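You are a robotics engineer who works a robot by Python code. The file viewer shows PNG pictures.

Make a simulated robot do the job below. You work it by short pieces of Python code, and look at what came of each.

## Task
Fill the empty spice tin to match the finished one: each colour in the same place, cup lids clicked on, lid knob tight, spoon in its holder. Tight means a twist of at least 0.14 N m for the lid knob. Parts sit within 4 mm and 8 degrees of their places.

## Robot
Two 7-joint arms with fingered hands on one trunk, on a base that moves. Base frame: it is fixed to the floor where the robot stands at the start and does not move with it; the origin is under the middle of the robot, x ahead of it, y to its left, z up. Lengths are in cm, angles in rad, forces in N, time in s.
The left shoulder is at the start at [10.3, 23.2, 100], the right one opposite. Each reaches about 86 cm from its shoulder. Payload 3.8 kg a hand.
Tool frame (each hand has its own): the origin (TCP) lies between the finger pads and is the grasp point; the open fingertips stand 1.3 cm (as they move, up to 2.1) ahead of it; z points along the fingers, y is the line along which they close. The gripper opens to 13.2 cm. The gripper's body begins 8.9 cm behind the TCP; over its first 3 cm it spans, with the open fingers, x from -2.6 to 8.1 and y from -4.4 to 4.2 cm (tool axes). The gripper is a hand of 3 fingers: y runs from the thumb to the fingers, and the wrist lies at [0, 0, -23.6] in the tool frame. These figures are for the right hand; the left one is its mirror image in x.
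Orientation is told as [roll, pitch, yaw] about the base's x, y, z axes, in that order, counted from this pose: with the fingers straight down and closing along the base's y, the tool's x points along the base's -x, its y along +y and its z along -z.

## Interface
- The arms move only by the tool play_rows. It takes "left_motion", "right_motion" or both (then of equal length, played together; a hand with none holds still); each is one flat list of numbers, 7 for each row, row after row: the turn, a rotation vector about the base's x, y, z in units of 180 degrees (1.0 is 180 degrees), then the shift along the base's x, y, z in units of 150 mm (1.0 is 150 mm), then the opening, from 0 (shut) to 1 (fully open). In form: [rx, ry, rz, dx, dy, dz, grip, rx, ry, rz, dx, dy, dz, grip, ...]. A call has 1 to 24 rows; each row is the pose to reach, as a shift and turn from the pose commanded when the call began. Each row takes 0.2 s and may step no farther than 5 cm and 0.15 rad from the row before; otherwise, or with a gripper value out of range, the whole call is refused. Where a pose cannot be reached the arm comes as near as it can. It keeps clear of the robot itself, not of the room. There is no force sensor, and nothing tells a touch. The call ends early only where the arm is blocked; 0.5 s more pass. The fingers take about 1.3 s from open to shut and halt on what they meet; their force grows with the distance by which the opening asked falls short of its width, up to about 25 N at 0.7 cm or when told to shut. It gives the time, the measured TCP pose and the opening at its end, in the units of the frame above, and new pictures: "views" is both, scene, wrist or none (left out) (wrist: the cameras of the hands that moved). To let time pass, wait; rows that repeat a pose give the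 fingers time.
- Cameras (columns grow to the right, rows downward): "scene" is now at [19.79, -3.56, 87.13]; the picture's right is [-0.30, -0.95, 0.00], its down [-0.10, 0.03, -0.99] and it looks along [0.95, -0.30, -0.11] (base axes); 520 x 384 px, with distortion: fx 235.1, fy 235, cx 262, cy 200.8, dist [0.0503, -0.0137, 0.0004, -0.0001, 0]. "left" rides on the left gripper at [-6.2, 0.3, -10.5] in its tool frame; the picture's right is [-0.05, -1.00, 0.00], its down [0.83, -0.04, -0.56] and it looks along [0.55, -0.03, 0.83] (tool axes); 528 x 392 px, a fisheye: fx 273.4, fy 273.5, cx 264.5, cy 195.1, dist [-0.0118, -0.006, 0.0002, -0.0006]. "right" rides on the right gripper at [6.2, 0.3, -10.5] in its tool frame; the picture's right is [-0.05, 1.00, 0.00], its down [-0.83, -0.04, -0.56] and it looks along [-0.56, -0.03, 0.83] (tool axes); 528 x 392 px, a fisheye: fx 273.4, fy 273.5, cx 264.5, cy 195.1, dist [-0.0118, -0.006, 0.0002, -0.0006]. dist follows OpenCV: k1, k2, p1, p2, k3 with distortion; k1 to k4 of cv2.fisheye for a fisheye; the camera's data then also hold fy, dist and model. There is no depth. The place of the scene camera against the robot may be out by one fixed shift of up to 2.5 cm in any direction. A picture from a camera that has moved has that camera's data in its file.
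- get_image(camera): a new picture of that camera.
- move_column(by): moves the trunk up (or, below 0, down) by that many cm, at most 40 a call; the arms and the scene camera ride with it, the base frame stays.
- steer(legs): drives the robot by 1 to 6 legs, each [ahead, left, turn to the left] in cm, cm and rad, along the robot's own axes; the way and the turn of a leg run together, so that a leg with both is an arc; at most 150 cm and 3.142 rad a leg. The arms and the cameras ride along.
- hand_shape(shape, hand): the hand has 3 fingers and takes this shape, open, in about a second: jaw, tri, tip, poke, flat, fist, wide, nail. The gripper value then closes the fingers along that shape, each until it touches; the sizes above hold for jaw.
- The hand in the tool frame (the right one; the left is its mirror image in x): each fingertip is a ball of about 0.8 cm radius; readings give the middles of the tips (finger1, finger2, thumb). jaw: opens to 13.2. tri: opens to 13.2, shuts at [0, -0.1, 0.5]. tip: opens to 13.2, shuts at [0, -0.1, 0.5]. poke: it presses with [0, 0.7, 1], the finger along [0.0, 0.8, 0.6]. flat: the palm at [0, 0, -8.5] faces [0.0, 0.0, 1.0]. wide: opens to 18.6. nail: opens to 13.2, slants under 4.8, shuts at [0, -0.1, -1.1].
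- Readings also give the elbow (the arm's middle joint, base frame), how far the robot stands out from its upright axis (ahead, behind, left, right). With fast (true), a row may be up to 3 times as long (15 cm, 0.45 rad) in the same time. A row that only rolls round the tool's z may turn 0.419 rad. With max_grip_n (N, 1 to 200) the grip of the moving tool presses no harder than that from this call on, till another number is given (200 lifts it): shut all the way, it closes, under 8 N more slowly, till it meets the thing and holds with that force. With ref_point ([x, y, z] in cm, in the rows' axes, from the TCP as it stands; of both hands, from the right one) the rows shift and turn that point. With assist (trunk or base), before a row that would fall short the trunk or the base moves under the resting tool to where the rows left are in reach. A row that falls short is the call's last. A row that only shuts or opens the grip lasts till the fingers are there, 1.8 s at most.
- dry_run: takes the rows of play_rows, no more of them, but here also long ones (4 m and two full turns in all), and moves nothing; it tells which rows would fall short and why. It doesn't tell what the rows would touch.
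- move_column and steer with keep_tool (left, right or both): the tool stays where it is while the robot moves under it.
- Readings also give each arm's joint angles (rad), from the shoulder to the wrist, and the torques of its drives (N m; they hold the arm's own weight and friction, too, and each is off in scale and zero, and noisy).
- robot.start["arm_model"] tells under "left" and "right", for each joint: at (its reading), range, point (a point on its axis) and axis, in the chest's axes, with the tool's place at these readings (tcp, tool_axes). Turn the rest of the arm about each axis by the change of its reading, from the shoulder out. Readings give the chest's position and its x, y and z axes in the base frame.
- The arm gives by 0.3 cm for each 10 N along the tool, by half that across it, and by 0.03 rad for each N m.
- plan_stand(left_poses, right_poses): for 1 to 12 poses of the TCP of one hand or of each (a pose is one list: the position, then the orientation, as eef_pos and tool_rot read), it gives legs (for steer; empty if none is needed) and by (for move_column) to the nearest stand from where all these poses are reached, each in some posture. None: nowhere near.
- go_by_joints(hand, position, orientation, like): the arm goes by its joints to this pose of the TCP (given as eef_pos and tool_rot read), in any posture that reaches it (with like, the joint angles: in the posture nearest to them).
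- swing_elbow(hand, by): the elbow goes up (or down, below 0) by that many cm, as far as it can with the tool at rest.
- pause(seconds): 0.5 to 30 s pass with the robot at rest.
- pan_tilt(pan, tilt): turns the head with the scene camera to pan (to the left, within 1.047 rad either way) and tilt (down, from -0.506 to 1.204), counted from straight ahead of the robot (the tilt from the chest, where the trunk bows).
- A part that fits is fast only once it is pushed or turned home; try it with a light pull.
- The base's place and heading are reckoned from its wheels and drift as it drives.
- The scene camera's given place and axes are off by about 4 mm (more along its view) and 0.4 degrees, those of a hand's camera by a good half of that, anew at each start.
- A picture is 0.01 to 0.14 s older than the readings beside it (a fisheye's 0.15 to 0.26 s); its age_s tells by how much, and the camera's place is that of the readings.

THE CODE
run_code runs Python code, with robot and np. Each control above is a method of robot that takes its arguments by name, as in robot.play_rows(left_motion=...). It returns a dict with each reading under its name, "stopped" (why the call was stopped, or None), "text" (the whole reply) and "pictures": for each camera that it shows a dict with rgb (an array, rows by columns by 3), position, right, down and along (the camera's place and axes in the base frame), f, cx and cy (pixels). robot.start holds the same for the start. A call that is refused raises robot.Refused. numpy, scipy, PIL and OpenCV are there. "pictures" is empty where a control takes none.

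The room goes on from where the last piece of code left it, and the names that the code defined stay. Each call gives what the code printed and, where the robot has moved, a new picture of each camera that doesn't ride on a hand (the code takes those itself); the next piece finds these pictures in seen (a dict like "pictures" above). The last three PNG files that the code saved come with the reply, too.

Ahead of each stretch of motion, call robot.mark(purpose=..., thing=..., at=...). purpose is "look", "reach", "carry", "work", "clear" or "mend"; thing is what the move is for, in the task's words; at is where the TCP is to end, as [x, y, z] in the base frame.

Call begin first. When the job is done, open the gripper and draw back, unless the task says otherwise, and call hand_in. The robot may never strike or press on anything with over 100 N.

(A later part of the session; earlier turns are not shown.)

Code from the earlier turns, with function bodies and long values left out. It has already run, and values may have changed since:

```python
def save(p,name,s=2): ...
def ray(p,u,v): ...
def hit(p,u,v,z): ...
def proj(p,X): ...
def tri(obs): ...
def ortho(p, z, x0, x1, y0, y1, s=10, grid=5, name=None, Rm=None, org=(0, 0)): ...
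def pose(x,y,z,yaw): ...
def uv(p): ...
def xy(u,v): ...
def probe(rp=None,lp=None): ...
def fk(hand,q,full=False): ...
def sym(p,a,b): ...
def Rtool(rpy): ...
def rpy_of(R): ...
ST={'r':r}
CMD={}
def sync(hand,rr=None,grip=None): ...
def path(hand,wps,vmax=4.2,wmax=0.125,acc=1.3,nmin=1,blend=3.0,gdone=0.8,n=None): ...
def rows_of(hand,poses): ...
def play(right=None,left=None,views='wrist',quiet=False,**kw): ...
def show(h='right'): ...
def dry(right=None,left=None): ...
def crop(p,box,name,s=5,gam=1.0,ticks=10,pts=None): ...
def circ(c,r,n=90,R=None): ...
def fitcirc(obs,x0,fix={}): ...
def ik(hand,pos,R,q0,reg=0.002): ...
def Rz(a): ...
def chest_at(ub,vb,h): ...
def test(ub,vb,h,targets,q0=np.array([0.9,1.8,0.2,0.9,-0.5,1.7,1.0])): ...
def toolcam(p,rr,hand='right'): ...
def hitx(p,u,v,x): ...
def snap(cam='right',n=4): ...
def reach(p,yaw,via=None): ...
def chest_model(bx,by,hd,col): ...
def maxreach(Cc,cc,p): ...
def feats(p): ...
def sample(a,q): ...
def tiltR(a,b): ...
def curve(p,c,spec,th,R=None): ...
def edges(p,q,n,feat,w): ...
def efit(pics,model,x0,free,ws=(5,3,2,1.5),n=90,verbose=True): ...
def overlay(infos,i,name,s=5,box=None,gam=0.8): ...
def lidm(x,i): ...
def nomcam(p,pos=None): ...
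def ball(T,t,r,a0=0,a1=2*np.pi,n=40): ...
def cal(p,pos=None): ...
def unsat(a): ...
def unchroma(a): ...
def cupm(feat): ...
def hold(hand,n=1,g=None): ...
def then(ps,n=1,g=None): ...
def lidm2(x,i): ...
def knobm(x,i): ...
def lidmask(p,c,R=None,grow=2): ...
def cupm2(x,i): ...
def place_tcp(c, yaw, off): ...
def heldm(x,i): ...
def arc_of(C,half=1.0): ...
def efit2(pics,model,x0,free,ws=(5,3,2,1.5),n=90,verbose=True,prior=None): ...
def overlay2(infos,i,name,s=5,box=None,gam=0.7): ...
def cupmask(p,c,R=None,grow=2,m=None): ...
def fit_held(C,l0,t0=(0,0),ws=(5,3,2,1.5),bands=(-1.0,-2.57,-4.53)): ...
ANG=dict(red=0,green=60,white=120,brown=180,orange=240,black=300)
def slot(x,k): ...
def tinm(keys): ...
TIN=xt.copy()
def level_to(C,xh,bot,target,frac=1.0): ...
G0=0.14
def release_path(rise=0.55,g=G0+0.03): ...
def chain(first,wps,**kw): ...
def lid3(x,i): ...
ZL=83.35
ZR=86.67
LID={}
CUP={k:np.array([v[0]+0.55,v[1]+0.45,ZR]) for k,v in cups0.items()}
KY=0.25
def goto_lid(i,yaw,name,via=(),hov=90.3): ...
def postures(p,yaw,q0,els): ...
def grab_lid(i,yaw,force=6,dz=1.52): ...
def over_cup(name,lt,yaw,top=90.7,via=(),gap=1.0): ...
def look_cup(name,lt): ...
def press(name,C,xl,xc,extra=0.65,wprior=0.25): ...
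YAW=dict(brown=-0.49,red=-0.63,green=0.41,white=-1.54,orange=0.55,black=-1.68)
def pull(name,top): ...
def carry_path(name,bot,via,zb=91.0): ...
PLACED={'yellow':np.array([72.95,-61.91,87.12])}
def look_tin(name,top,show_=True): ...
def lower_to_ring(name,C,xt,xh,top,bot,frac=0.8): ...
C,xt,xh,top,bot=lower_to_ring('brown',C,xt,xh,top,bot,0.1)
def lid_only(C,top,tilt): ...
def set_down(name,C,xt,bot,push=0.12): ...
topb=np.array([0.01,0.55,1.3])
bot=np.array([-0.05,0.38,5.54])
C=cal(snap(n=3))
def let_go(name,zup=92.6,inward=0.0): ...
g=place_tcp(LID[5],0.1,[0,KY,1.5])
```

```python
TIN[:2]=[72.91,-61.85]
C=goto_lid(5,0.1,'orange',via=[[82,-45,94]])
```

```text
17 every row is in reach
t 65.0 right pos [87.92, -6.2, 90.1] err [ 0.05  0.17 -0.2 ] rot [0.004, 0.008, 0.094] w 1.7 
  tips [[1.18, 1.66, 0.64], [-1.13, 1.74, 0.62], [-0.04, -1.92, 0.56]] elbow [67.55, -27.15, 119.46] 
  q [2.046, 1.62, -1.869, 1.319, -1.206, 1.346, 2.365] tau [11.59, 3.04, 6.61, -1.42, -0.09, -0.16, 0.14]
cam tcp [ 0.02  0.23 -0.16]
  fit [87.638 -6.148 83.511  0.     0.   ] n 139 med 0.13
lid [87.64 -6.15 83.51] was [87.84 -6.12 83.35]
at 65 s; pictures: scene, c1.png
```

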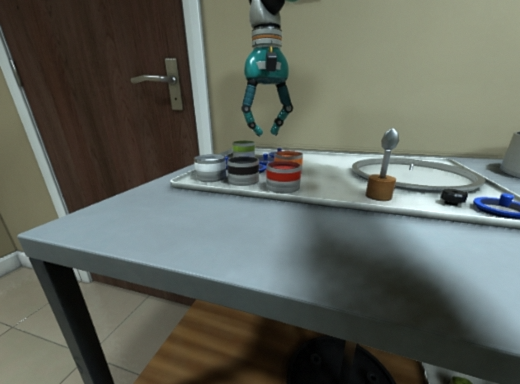

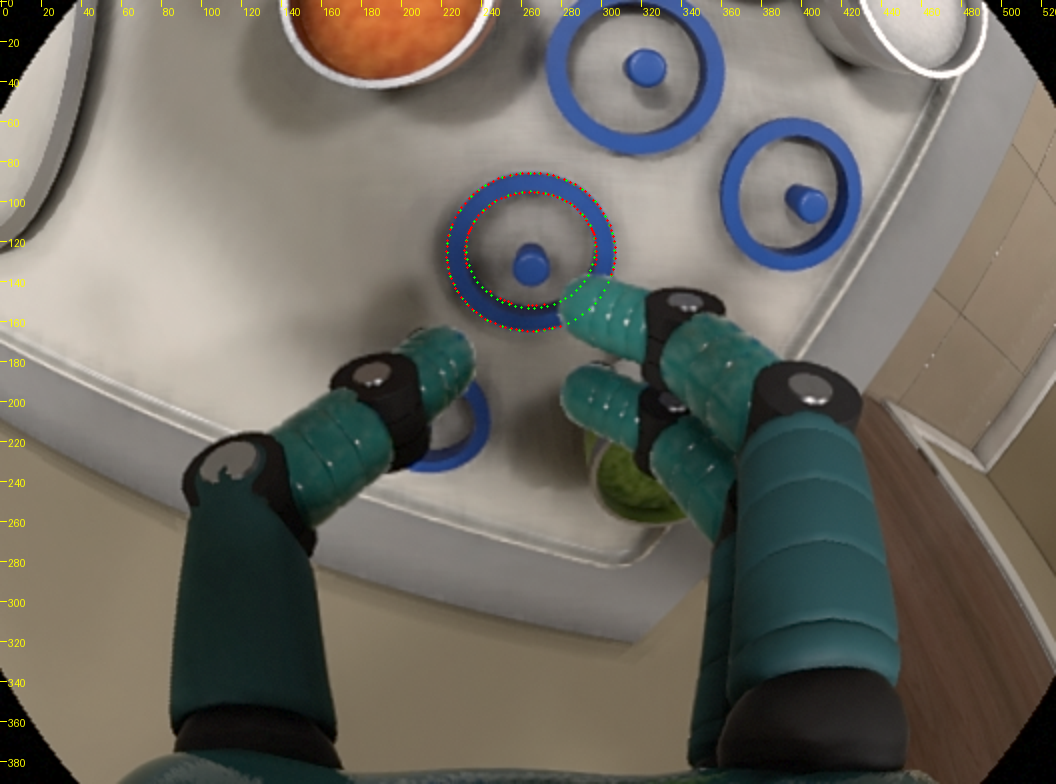

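```python
def grab_lid(i,yaw,force=6,dz=1.50):
    g=place_tcp([LID[i][0],LID[i][1],0.8*LID[i][2]+0.2*ZL],yaw,[0,KY,dz])
    play(path('right',[(g,[0,0,yaw],G0)],vmax=2,acc=0.8),quiet=True,views='none')
    rr=play(hold('right',1,0.0),max_grip_n=force)
    C=cal(snap(n=3)); print('cam tcp',C['tcp_cam']-C['tcp'])
    x,inf=efit2([C],lid3,[*LID[i],0,0],[0,1,2],ws=(8,5,3,2,1.5))
    lt=C['Rt'].T@(x[:3]-C['tcp']); print('lid in tool',lt)
    overlay2([inf],0,'c3.png',4,(185,90,345,240))
    ok=rr['right_gripper_width']<0.45 and abs(lt[0])<0.2 and 0<lt[1]<0.7 and 1.15<lt[2]<1.62
    print('ok',ok); return lt,ok
lt,ok=grab_lid(5,0.1)
if ok: C,xl,xc=over_cup('orange',lt,0.1)
```

```text
t 67.6 right pos [87.56, -6.4, 85.06] err [-0.1  -0.    0.08] rot [0.005, 0.003, 0.095] w 0.08 
  tips [[1.16, 0.77, 0.53], [-1.25, 0.82, 0.52], [0.0, -0.97, 0.37]] elbow [68.01, -26.99, 118.1] 
  q [1.936, 1.595, -1.881, 1.34, -1.199, 1.213, 2.374] tau [11.27, 4.25, 6.15, -1.68, 0.02, -0.12, 0.06]
cam tcp [-0.08  0.05 -0.21]
  fit [87.682 -6.261 83.582  0.     0.   ] n 74 med 0.15
lid in tool [-0.04  0.13  1.4 ]
ok True
9 every row is in reach
t 69.8 right pos [79.01, -10.44, 89.65] err [-0.1   0.01 -0.12] rot [0.003, 0.003, 0.096] w 0.07 
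  tips [[1.2, 0.76, 0.6], [-1.28, 0.9, 0.6], [-0.07, -1.0, 0.48]] elbow [63.97, -35.66, 119.78] 
  q [2.035, 1.897, -1.803, 1.812, -1.335, 1.332, 2.602] tau [7.52, 1.62, 7.1, -1.25, 0.11, -0.13, -0.02]
cam tcp [-0.04  0.02 -0.02]
  fit [ 79.116 -10.188  88.379  -0.037   0.032] n 81 med 0.13
lid in tool [-0.04  0.25  1.39] tilt [-2.13  1.85] level fit [ 79.11 -10.18  88.48]
  fit [ 79.263 -10.276  86.67 ] n 92 med 0.26
cup [ 79.26 -10.28  86.67] was [ 79.14 -10.31  86.67] cup-lid [ 0.15 -0.09] gap 1.7087097498113906
at 70 s; pictures: scene, c3.png, c1.png, c2.png
```

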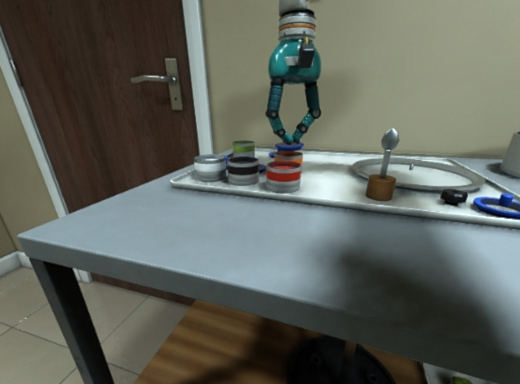

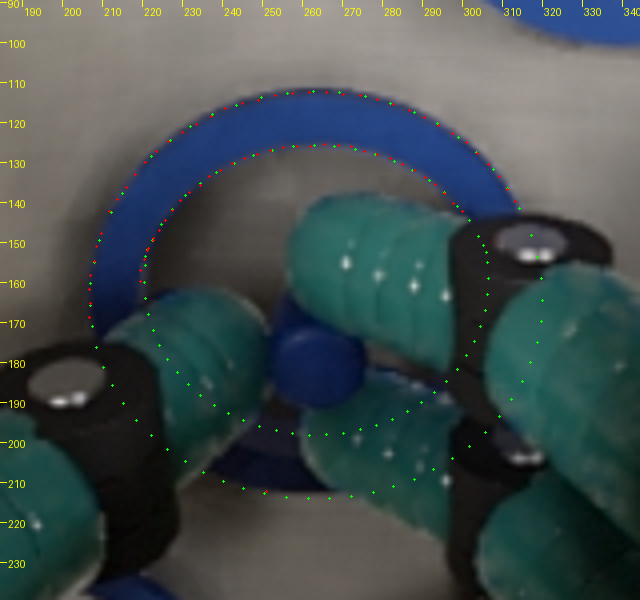

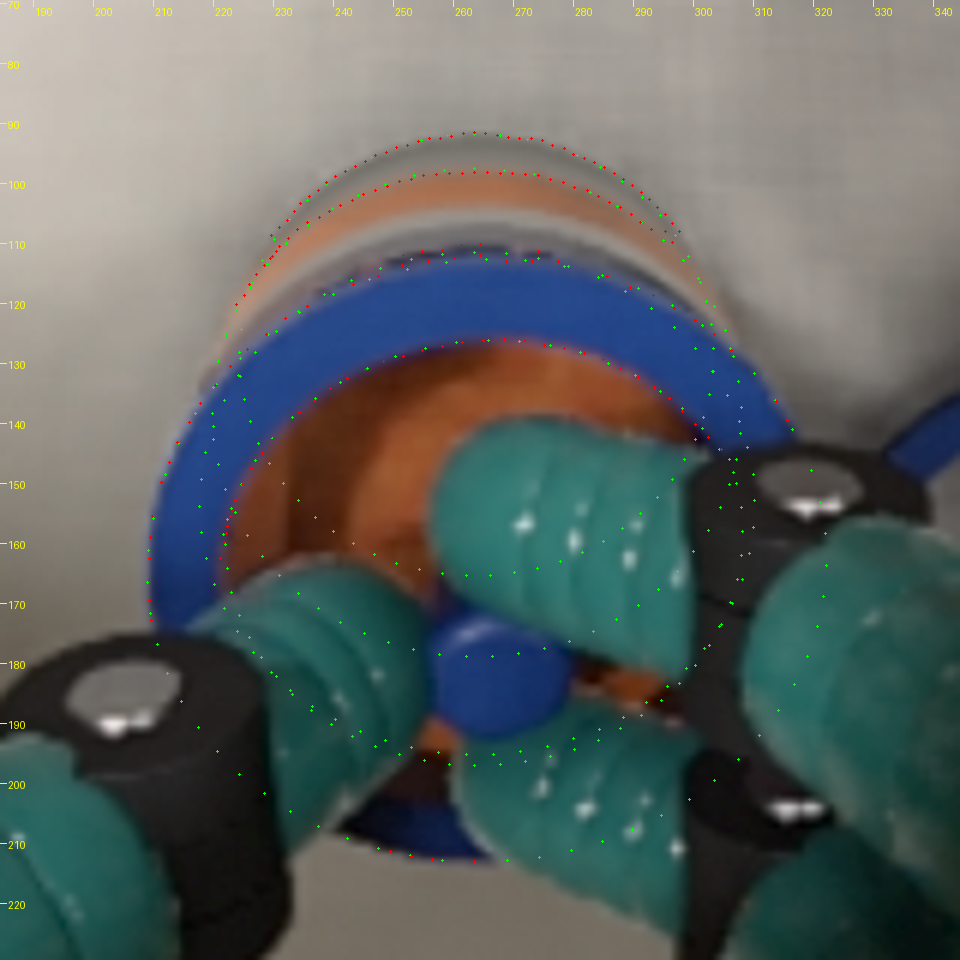

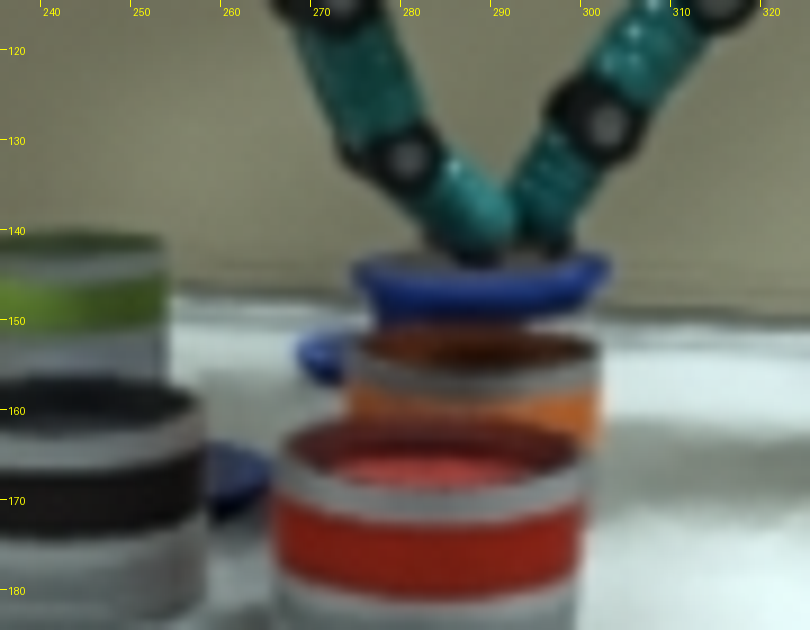

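```python
def press_pull(name,C,xl,xc):
    top=press(name,C,xl,xc); rr=ST['r']; e=rr['right_eef_pos'][2]-CMD['right']['p'][2]; lidz=rr['right_eef_pos'][2]-top[2]
    print('give %.2f lid top %.2f'%(e,lidz))
    import shutil; shutil.copy('c2.png','c3.png')
    if 0.2<e<0.85 and abs(lidz-86.93)<0.27: return pull(name,top)
    print('NOT FLUSH?'); return top,None
top,bot=press_pull('orange',C,xl,xc)
if bot is not None:
    ps=carry_path('orange',bot,[([80,-13,95],None),([83,-40,96.8],0.4)]); print(len(ps),dry(ps))
```

```text
t 71.4 right pos [79.16, -10.6, 88.14] err [-0.08 -0.07  0.45] rot [0.005, 0.002, 0.094] w 0.19 
  tips [[1.19, 0.64, 0.4], [-1.2, 0.73, 0.51], [-0.07, -1.0, 0.48]] elbow [64.37, -35.16, 119.74] 
  q [1.998, 1.883, -1.817, 1.805, -1.344, 1.279, 2.597] tau [3.69, -1.29, 3.25, -0.26, 0.04, -0.62, 0.16]
cam tcp [-0.07  0.06  0.42] dtau [-3.83 -2.91 -3.85  0.99 -0.07 -0.49  0.18]
  fit [ 79.259 -10.242  86.395  -0.005   0.008] n 171 med 0.19
held: top in tool [-0.05  0.28  1.29] bottom in tool [-0.02  0.24  5.54] tilt deg [-0.3   0.48]
give 0.45 lid top 86.85
t 72.5 right pos [79.17, -10.43, 90.12] err [-0.07  0.1  -0.17] rot [0.006, 0.004, 0.096] w 0.1 
  tips [[1.19, 0.64, 0.4], [-1.2, 0.77, 0.54], [-0.07, -1.0, 0.48]] elbow [63.83, -35.71, 119.52] 
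  q [2.021, 1.901, -1.773, 1.803, -1.33, 1.347, 2.595] tau [7.95, 1.45, 7.55, -1.47, 0.12, -0.03, 0.03]
  fit [ 79.235 -10.251  88.954  -0.029   0.023] n 170 med 0.20
held: top in tool [-0.03  0.27  1.34] bottom in tool [0.06 0.14 5.58] tilt deg [-1.67  1.33]
18 every row is in reach
right fingertips at the last pose, as now bent (base frame): [[77.2, -59.0, 96.1], [79.2, -57.6, 96.0], [79.1, -59.7, 96.1]]
at 73 s; pictures: scene, c3.png, c1.png, c2.png
```

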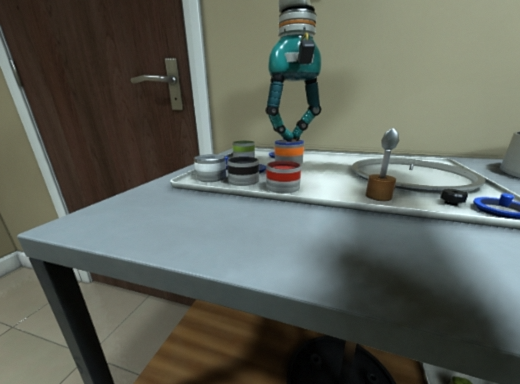

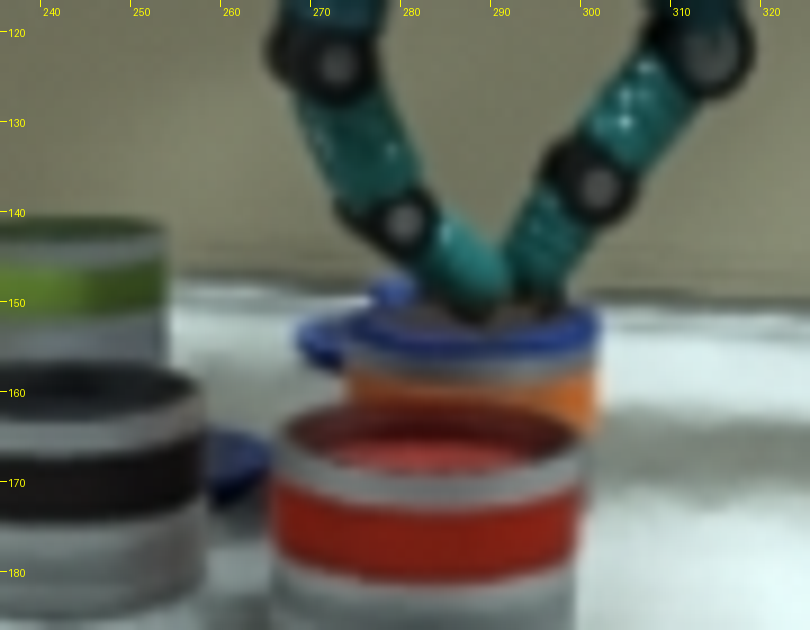

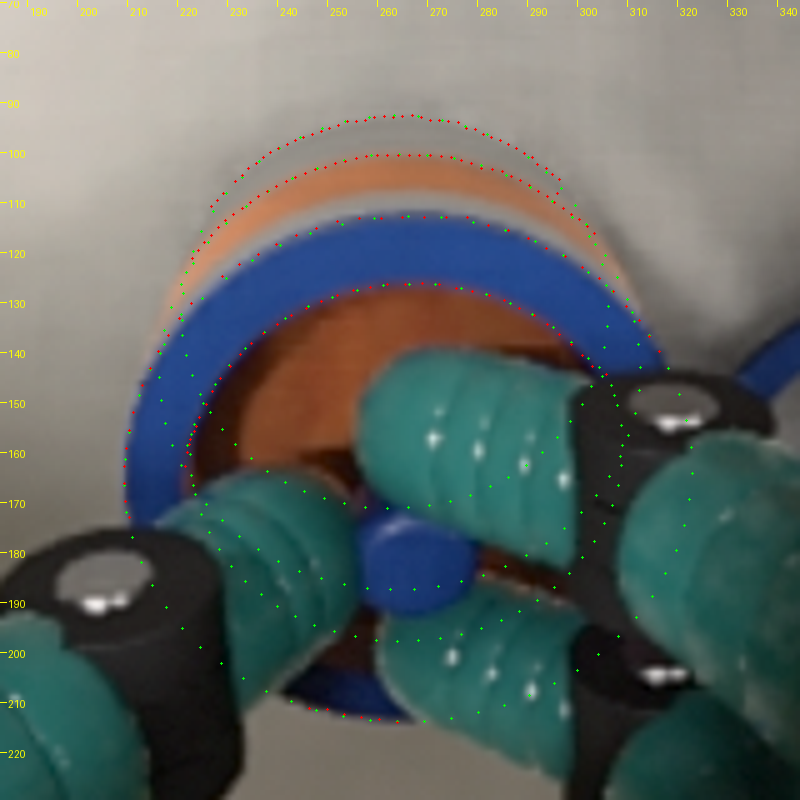

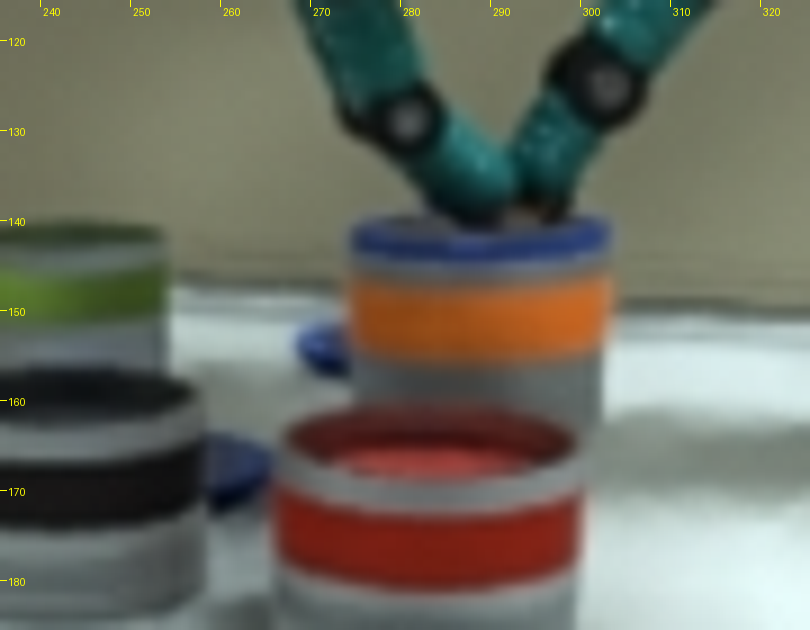

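```python
play(ps)
C,xt,xh,top,bot=look_tin('orange',top)
```

```text
t 76.6 right pos [78.57, -58.93, 96.47] err [-0.13  0.03 -0.11] rot [0.004, 0.005, 0.545] w 0.11 
  tips [[1.19, 0.64, 0.4], [-1.2, 0.77, 0.54], [-0.07, -1.0, 0.48]] elbow [51.01, -48.19, 117.13] 
  q [2.087, 2.471, -1.836, 0.942, -1.415, 1.655, 0.761] tau [-5.41, -4.65, 5.95, -0.48, -0.12, -0.17, 0.12]
cam tcp [-0.06  0.16 -0.11]
  fit [ 78.55  -58.703  95.295  -0.034   0.002] n 157 med 0.27
held: top in tool [-0.02  0.29  1.29] bottom in tool [0.04 0.16 5.54] tilt deg [-1.93  0.1 ]
  fit [ 72.976 -61.916  89.678   9.805   2.578  83.728   3.012] n 213 med 0.15
tin shift [ 0.07 -0.07 -0.02] ring z 83.73
seat - cup bottom [ 0.1  -0.09 -7.32]
at 77 s; pictures: scene, c1.png
```

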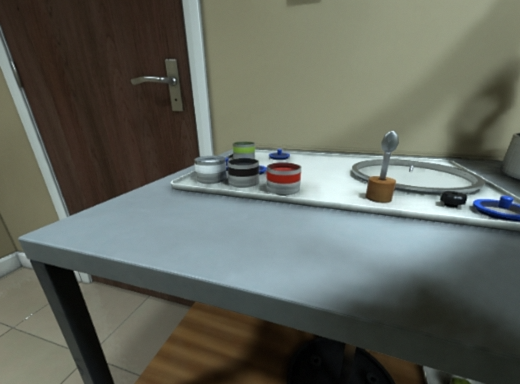

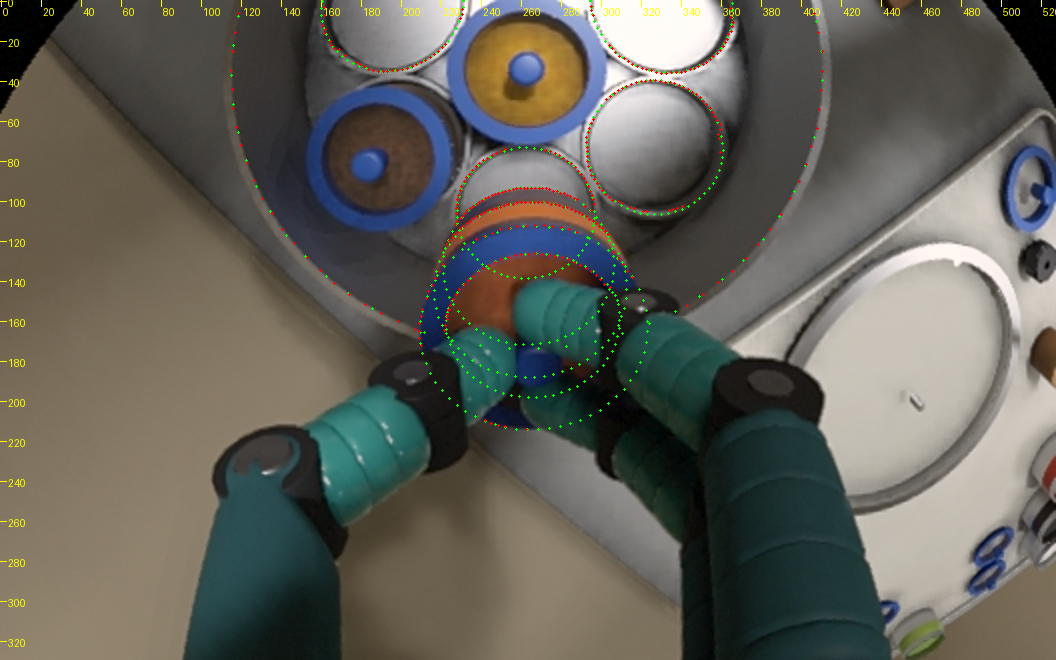

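```python
def seat_cup(name,C,xt,xh,top,bot,frac=0.5):
    s=slot(xt,name); p1,R1_=level_to(C,xh,bot,[s[0],s[1],84.45],frac)
    ps=path('right',[(p1,R1_,0)],vmax=2.2,acc=0.7); t=dry(ps); print(t.split('\n')[0])
    if not t.startswith('every'): return False
    play(ps); C=cal(snap(n=3)); print('cam tcp',C['tcp_cam']-C['tcp'])
    tl=xh[3:5]*(1-frac); t2=lid_only(C,top,tl); print('lid in tool',t2,'was',top)
    if np.linalg.norm(t2-top)>0.12: return False
    bot=bot+(t2-top); m=cupmask(C,C['tcp']+C['Rt']@t2,tiltR(*tl))
    for k,c in PLACED.items(): m=cupmask(C,c,None,2,m)
    Cm=dict(C); Cm['mask']=m; keys=[k for k in ANG if k not in PLACED and k!=name]
    def tm(x,i): return tinm(keys)(x,i)+[(np.r_[x[:2]+PLACED['yellow'][:2]-TIN[:2],x[2]-2.57],None,(2.8,[0,-0.22],'out','blue-'))]*0
    xt2,inft=efit2([Cm],tm,xt,[0,1],ws=(5,3,2),verbose=False); xt2,inft=efit2([Cm],tm,xt2,[0,1,2]+([5] if len(keys)>1 else []),ws=(2,1.5))
    xy_,infy=efit2([C],lid3,[*PLACED['yellow'],0,0],[0,1,2],ws=(6,3,2,1.5),verbose=False); print('yellow lid says centre',xy_[:2]-(PLACED['yellow'][:2]-CEN0),xy_[2].round(2),'n',infy['n'])
    overlay2([inft,infy],0,'c3.png',2,(0,0,528,330))
    e=set_down(name,C,xt2,bot)
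    if e is None or e>0.45: print('not down?',e); return False
    return True
CEN0=PLACED['yellow'][:2]-np.array([0.045,0.0])
if seat_cup('orange',C,xt,xh,top,bot): let_go('orange')
```

```text
every row is in reach
t 78.0 right pos [78.71, -59.2, 89.78] err [-0.08 -0.06 -0.2 ] rot [0.013, -0.01, 0.554] w 0.1 
  tips [[1.19, 0.64, 0.4], [-1.2, 0.77, 0.54], [-0.07, -1.0, 0.48]] elbow [50.86, -48.59, 114.7] 
  q [2.208, 2.496, -2.054, 0.955, -1.388, 1.51, 0.742] tau [-5.25, -7.75, 6.32, -0.83, 0.05, -0.11, 0.03]
cam tcp [-0.05  0.15  0.03]
lid in tool [-0.02  0.29  1.29] was [-0.02  0.29  1.29]
  fit [ 72.952 -61.943  89.84    9.805   2.578  83.601   3.012] n 89 med 0.07
yellow lid says centre [ 72.91 -61.96] 86.99 n 101
correction [-0.07 -0.02] bottom z 84.45
every row is in reach
t 79.2 right pos [78.64, -59.17, 88.38] err [-0.08 -0.    0.15] rot [0.013, -0.013, 0.554] w 0.11 
  tips [[1.19, 0.64, 0.4], [-1.16, 0.79, 0.51], [-0.07, -1.0, 0.48]] elbow [50.67, -48.63, 114.15] 
  q [2.236, 2.501, -2.105, 0.958, -1.384, 1.477, 0.742] tau [-4.08, -8.94, 3.94, -0.5, 0.37, 0.07, -0.01]
every row is in reach
t 81.2 right pos [78.57, -58.98, 92.63] err [-0.15  0.19  0.03] rot [0.003, 0.0, 0.548] w 2.29 
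  tips [[1.2, 1.94, 0.53], [-1.19, 1.85, 0.51], [-0.01, -2.08, 0.39]] elbow [50.6, -48.47, 116.0] 
  q [2.14, 2.491, -1.962, 0.97, -1.389, 1.562, 0.761] tau [-5.12, -7.32, 5.45, -0.86, 0.05, -0.04, 0.04]
cam tcp [-0.17  0.22 -0.03]
  fit [ 72.994 -61.961  89.773   9.805   2.578  83.917   3.012] n 137 med 0.13
tin shift [ 0.08 -0.11  0.07] ring z 83.92
   yellow off seat [0.01 0.  ] below rim 2.48 n 144
   brown off seat [0. 0.] below rim 2.59 n 144
   orange off seat [-0.01  0.09] below rim 2.61 n 131
at 81 s; pictures: scene, c3.png, c1.png
```

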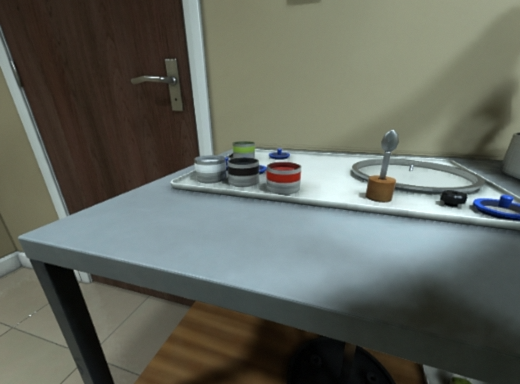

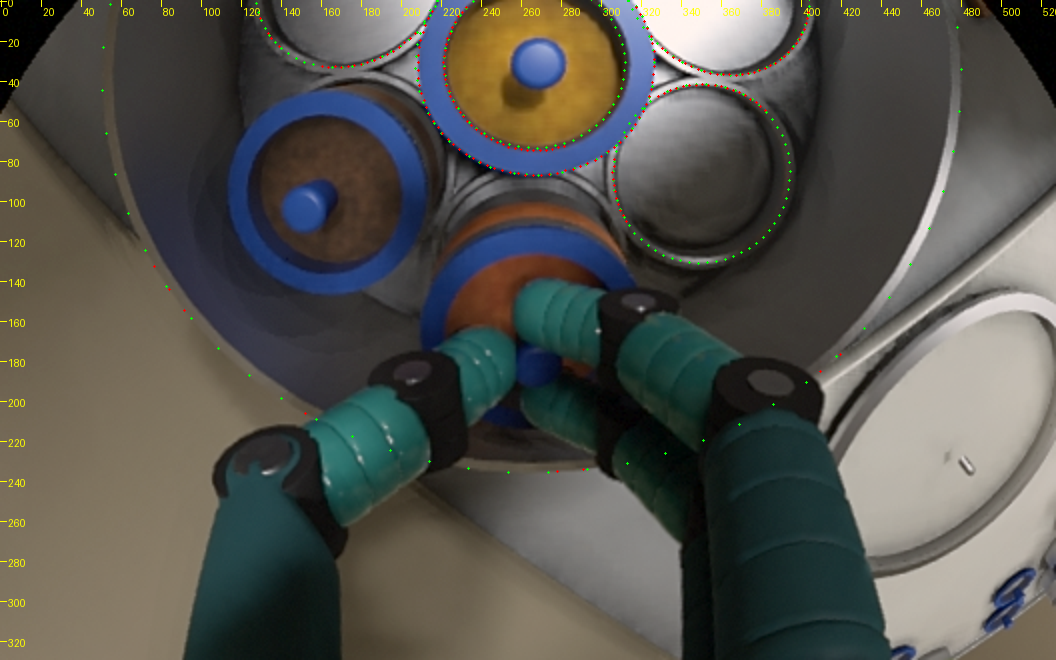

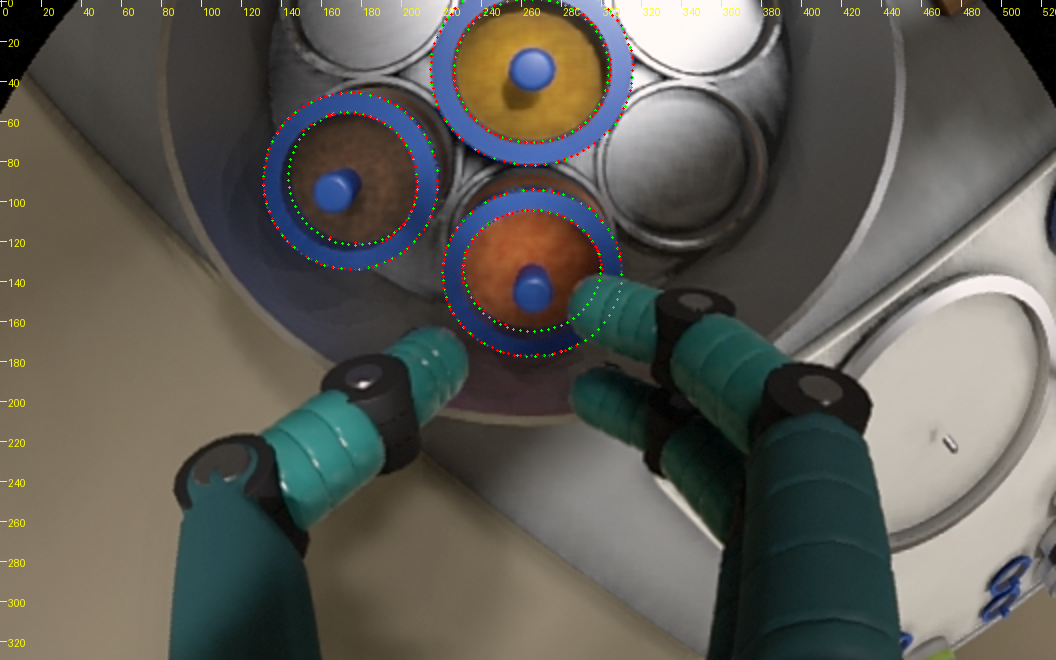

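```python
YAW['white']=1.46; YAW['black']=1.6
LOFF={'yellow':np.array([0.035,0.0]),'brown':np.array([0.02,0.01]),'orange':np.array([-0.01,0.09])}
def tinfull(keys,lids):
    def m(x,i):
        o=[(x[:3],None,(x[3],[0],'out','any'))]+[(np.r_[slot(x,k)[:2],x[2]-5.9],None,(x[6],[0],'out','lum+')) for k in keys]
        for k in lids:
            c=np.r_[slot(x,k)[:2]+LOFF.get(k,0),x[2]-2.58]; o+=[(c,None,(2.8,[0,-0.22],'out','blue-')),(c,None,(2.22,[0,-0.7],'in','blue+'))]
        return o
    return m
def fit_tin(C,held=None,name=None,x0=None,ws=(5,3,2),ang=False):
    x0=TIN if x0 is None else x0
    Cm=dict(C); Cm['mask']=held if held is not None else np.zeros(C['rgb'].shape[:2],bool)
    keys=[k for k in ANG if k not in PLACED and k!=name]; lids=list(PLACED)
    # first the lids alone (unmistakable), then everything
    ml=lambda x,i:tinfull([],lids)(x,i)[1:]
    try:
        x,inf=efit2([Cm],ml,x0,[0,1],ws=ws,verbose=False)
        if inf['n']<40: x=x0
    except Exception: x=x0
    x,inf=efit2([Cm],tinfull(keys,lids),x,[0,1],ws=(2.5,),verbose=False)
    x,inf=efit2([Cm],tinfull(keys,lids),x,[0,1,2]+([4] if ang else []),ws=(2,1.5))
    return x,inf
def look_tin(name,top,show_=True):
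    C=cal(snap(n=3)); print('cam tcp',C['tcp_cam']-C['tcp']); m=xh=bot=infh=None
    if top is not None:
        xh,infh,top,bot=fit_held(C,top,(0,0),ws=(4,3,2,1.5)); m=cupmask(C,xh[:3],tiltR(*xh[3:5]))
    xt,inft=fit_tin(C,m,name); print('tin shift',xt[:3]-TIN[:3])
    if bot is not None: print('seat - cup bottom',slot(xt,name)-(C['tcp']+C['Rt']@bot))
    if show_: overlay2([inft]+([infh] if infh else []),0,'c1.png',2,(0,0,528,330))
    return C,xt,xh,top,bot
def seat_cup(name,C,xt,xh,top,bot,frac=0.5):
    s=slot(xt,name); p1,R1_=level_to(C,xh,bot,[s[0],s[1],84.45],frac)
    ps=path('right',[(p1,R1_,0)],vmax=2.2,acc=0.7); t=dry(ps); print(t.split('\n')[0])
    if not t.startswith('every'): return False
    play(ps); C=cal(snap(n=3)); print('cam tcp',C['tcp_cam']-C['tcp'])
    tl=xh[3:5]*(1-frac); t2=lid_only(C,top,tl); print('lid in tool',t2,'was',top)
    if np.linalg.norm(t2-top)>0.12: return False
    bot=bot+(t2-top); xt2,inft=fit_tin(C,cupmask(C,C['tcp']+C['Rt']@t2,tiltR(*tl)),name,xt)
    overlay2([inft],0,'c3.png',2,(0,0,528,330)); ST['low']=(C,xt2,bot)
    e=set_down(name,C,xt2,bot)
    if e is None or e>0.45: print('not down?',e); return False
    return True
C=goto_lid(4,0.35,'white',via=[[83,-42,94]])
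```

```text
17 every row is in reach
t 85.0 right pos [84.81, 2.77, 90.25] err [-0.12  0.11 -0.05] rot [0.0, 0.002, 0.351] w 1.92 
  tips [[1.18, 1.73, 0.54], [-1.18, 1.79, 0.47], [-0.06, -1.79, 0.43]] elbow [68.21, -21.42, 120.24] 
  q [2.073, 1.433, -1.871, 1.312, -1.197, 1.328, 2.288] tau [14.67, 3.59, 6.52, -1.55, -0.1, -0.17, 0.12]
cam tcp [-0.13  0.17 -0.09]
  fit [84.812  2.8   83.448  0.     0.   ] n 135 med 0.11
lid [84.81  2.8  83.45] was [84.84  2.9  83.35]
at 85 s; pictures: scene, c1.png
```

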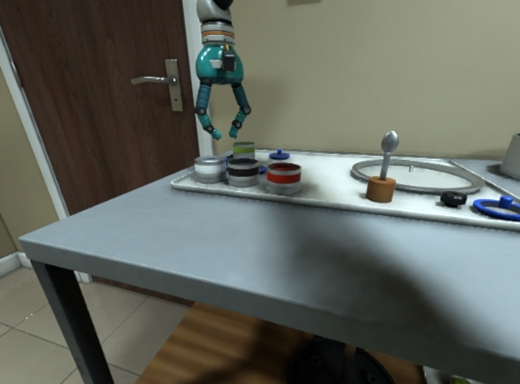

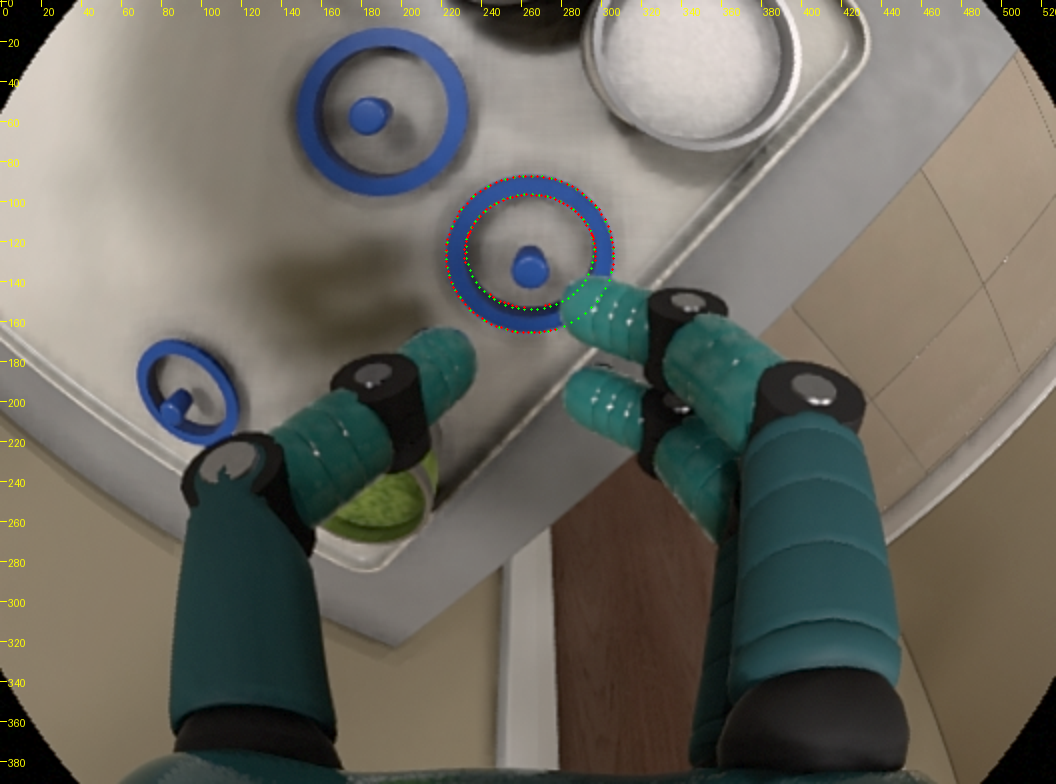

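```python
def rimfit(C,name):
    m=lambda y,i:[(y[:3],None,(2.55,[0],'out','any')),(y[:3],None,(2.77,[0],'out','any',arc_of(C,1.3)[0]+np.pi+np.array([0,2.6])))]
    x,inf=efit2([C],m,[*CUP[name][:2],ZR+LID_DZ],[0,1],ws=(3,2,1.5)); return x,inf
LID_DZ=0.05
x,inf=rimfit(C,'white'); print(CUP['white']); overlay2([inf],0,'c1.png',8)
x3,inf3=efit2([C],lid3,[*LID[3],0,0],[0,1,2],ws=(4,2,1.5)); x6,inf6=efit2([C],lid3,[*LID[6],0,0],[0,1],ws=(4,2,1.5))
```

```text
fit [76.844  4.432 86.72 ] n 77 med 0.59
[76.82  4.44 86.67]
  fit [81.298 -3.231 83.485  0.     0.   ] n 147 med 0.10
  fit [ 94.824 -10.412  83.35    0.      0.   ] n 151 med 0.23
at 85 s; pictures: c1.png
```

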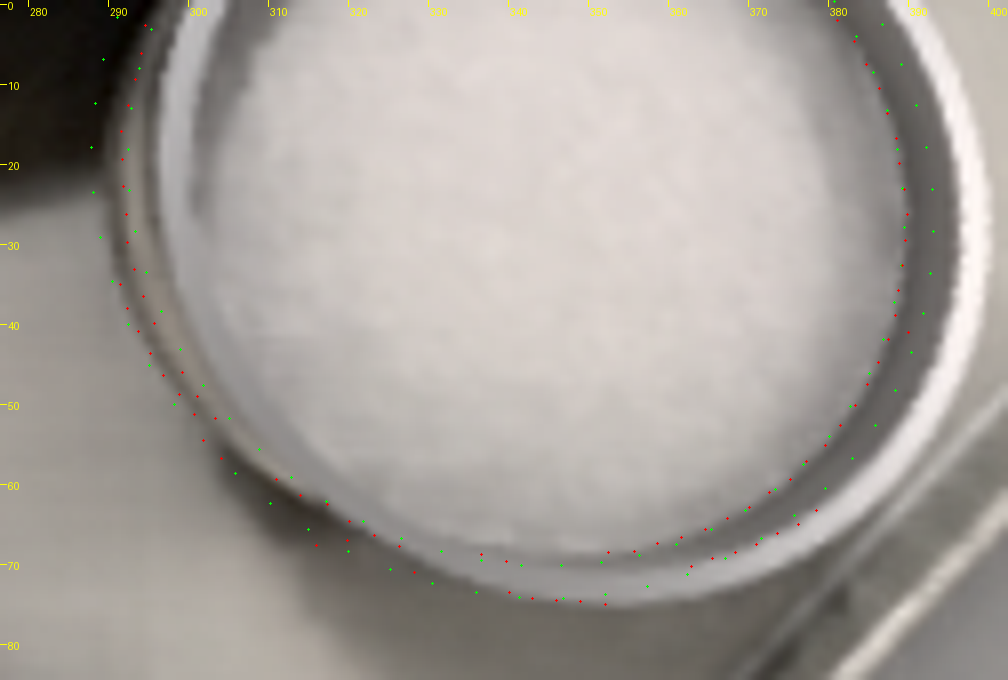

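```python
x,e=fitcirc([(C,[(300.7,20),(304.5,2),(396.3,27),(388,2),(390,48),(370,66.5),(350,71)])],[76.8,4.7,86.75,2.55],{3:2.55}); print(x,e)
x,inf=efit2([C],lambda y,i:[(y[:3],None,(2.55,[0],'out','lum+'))],x[:3],[0,1,2],ws=(2,1.5))
CUP['white']=np.r_[x[:2],ZR]; LID[3]=x3[:3]-[0,0,0.05]
lt,ok=grab_lid(4,0.35)
if ok: C,xl,xc=over_cup('white',lt,0.35)
```

```text
[76.71  4.82 86.63  2.55] [-0.  -0.2  0.6  0.  -0.7 -0.4  0.6]
  fit [76.731  4.784 86.837] n 45 med 0.11
t 87.8 right pos [84.72, 2.47, 84.89] err [-0.18 -0.09 -0.04] rot [0.002, 0.0, 0.351] w 0.09 
  tips [[1.14, 0.97, 0.53], [-1.18, 0.9, 0.52], [-0.02, -0.92, 0.39]] elbow [68.51, -21.08, 118.33] 
  q [1.969, 1.407, -1.876, 1.319, -1.208, 1.21, 2.292] tau [13.96, 4.66, 6.25, -1.7, 0.05, -0.08, 0.05]
cam tcp [-0.14  0.03 -0.1 ]
  fit [84.819  2.793 83.48   0.     0.   ] n 81 med 0.13
lid in tool [-0.    0.24  1.45]
ok True
8 every row is in reach
t 89.9 right pos [76.59, 4.63, 89.77] err [-0.22  0.07 -0.05] rot [0.003, 0.005, 0.351] w 0.13 
  tips [[1.14, 0.97, 0.53], [-1.2, 0.8, 0.48], [0.03, -0.79, 0.42]] elbow [67.89, -22.89, 121.06] 
  q [2.159, 1.484, -1.899, 1.646, -1.258, 1.279, 2.573] tau [12.66, 1.16, 7.02, -1.53, 0.06, -0.18, 0.02]
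cam tcp [-0.08  0.19  0.01]
  fit [76.681  4.888 88.442 -0.053 -0.004] n 84 med 0.14
lid in tool [0.   0.35 1.38] tilt [-3.03 -0.22] level fit [76.67  4.89 88.49]
  fit [76.66  4.74 86.67] n 101 med 0.29
cup [76.66  4.74 86.67] was [76.73  4.78 86.67] cup-lid [-0.02 -0.15] gap 1.7718594209596716
at 90 s; pictures: scene, c3.png, c1.png, c2.png
```

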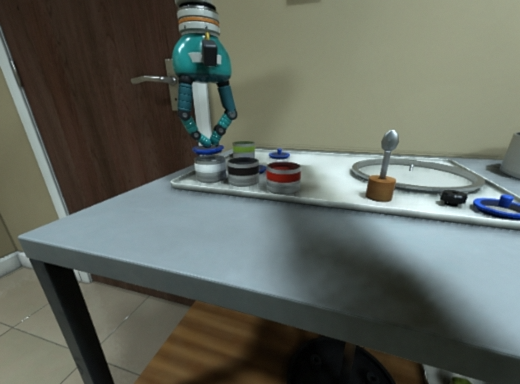

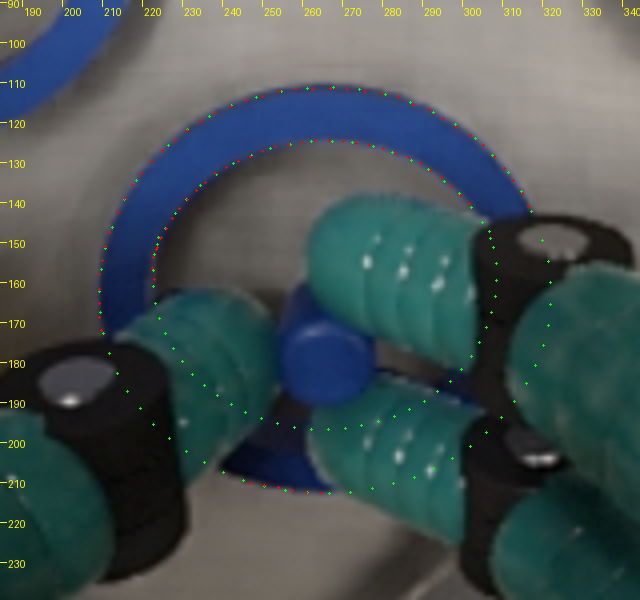

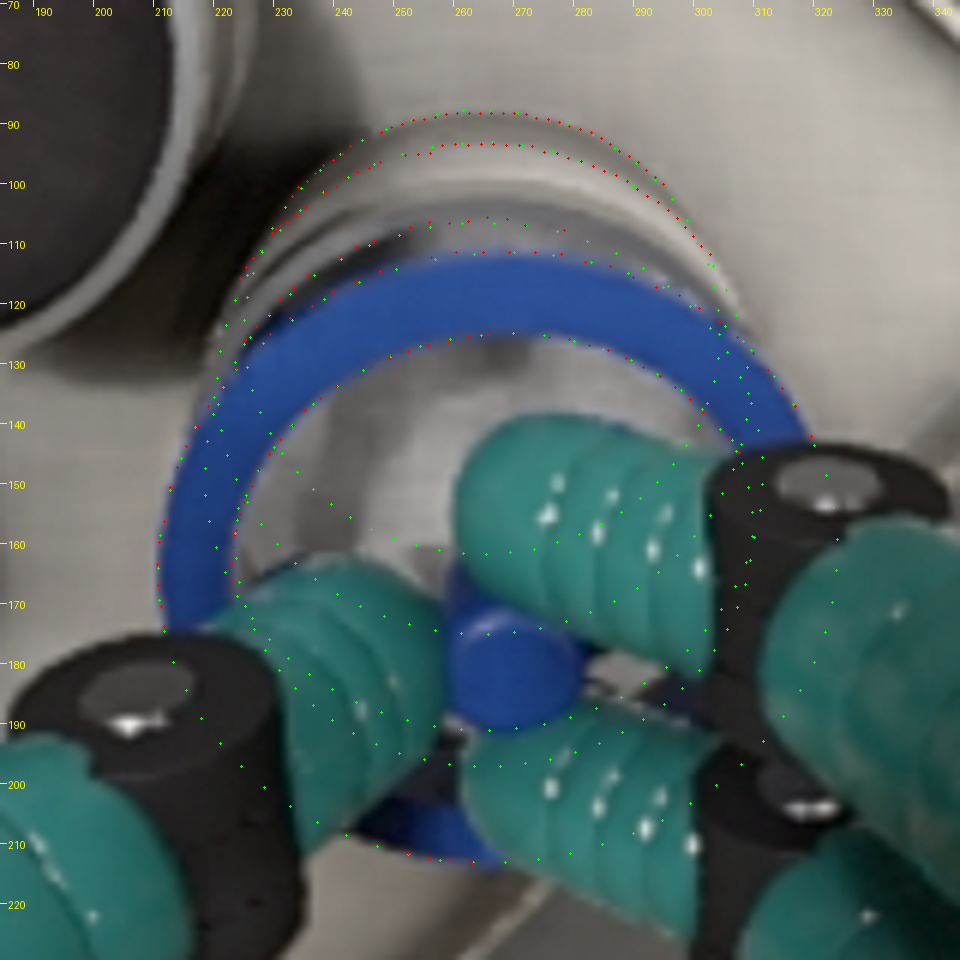

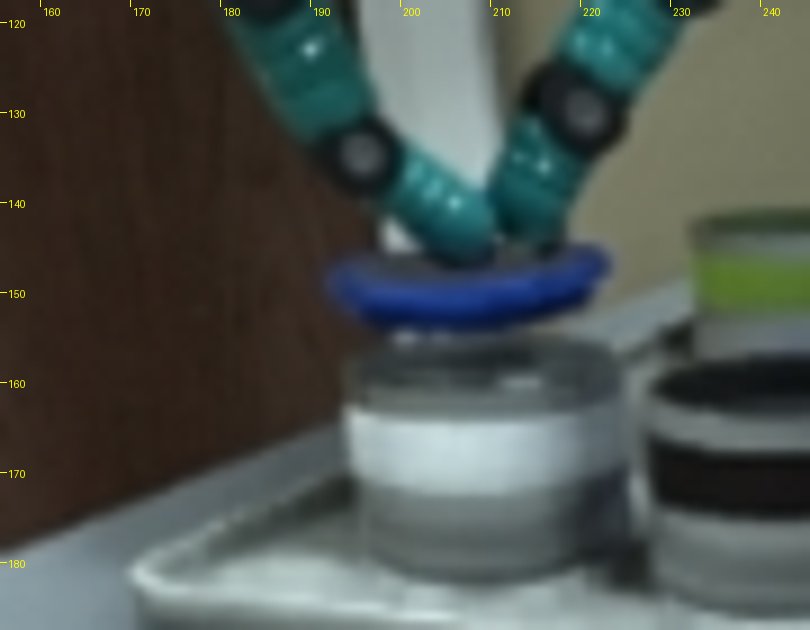

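```python
Cw=C
top,bot=press_pull('white',C,xl,xc)
if bot is not None:
    ps=carry_path('white',bot,[([77.5,2,95],None),([82,-42,96.8],1.1)]); print(len(ps),dry(ps))
```

```text
t 91.6 right pos [76.71, 4.47, 88.12] err [-0.09  0.03  0.44] rot [0.006, 0.0, 0.351] w 0.13 
  tips [[1.14, 0.97, 0.53], [-1.2, 0.8, 0.48], [0.03, -0.79, 0.42]] elbow [68.04, -22.89, 120.32] 
  q [2.121, 1.478, -1.902, 1.651, -1.274, 1.237, 2.576] tau [8.69, -1.04, 3.43, -0.63, 0.24, -0.36, 0.05]
cam tcp [-0.12  0.01  0.47] dtau [-3.97 -2.2  -3.59  0.9   0.18 -0.18  0.03]
  fit [76.662  4.831 86.407 -0.008  0.005] n 171 med 0.16
held: top in tool [-0.    0.41  1.27] bottom in tool [0.02 0.36 5.52] tilt deg [-0.48  0.27]
give 0.44 lid top 86.85
t 92.9 right pos [76.71, 4.49, 90.21] err [-0.09  0.05 -0.07] rot [0.003, 0.002, 0.352] w 0.18 
  tips [[1.21, 0.8, 0.47], [-1.18, 0.73, 0.42], [0.03, -0.79, 0.42]] elbow [67.93, -23.36, 120.8] 
  q [2.154, 1.492, -1.881, 1.649, -1.262, 1.295, 2.573] tau [13.91, 1.98, 7.71, -1.63, 0.1, -0.04, 0.01]
  fit [76.653  4.828 88.997 -0.02   0.002] n 167 med 0.21
held: top in tool [0.   0.41 1.28] bottom in tool [0.02 0.32 5.53] tilt deg [-1.17  0.14]
25 every row is in reach
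right fingertips at the last pose, as now bent (base frame): [[72.2, -68.7, 96.0], [72.5, -66.3, 96.1], [73.9, -67.7, 96.1]]
at 93 s; pictures: scene, c3.png, c1.png, c2.png
```

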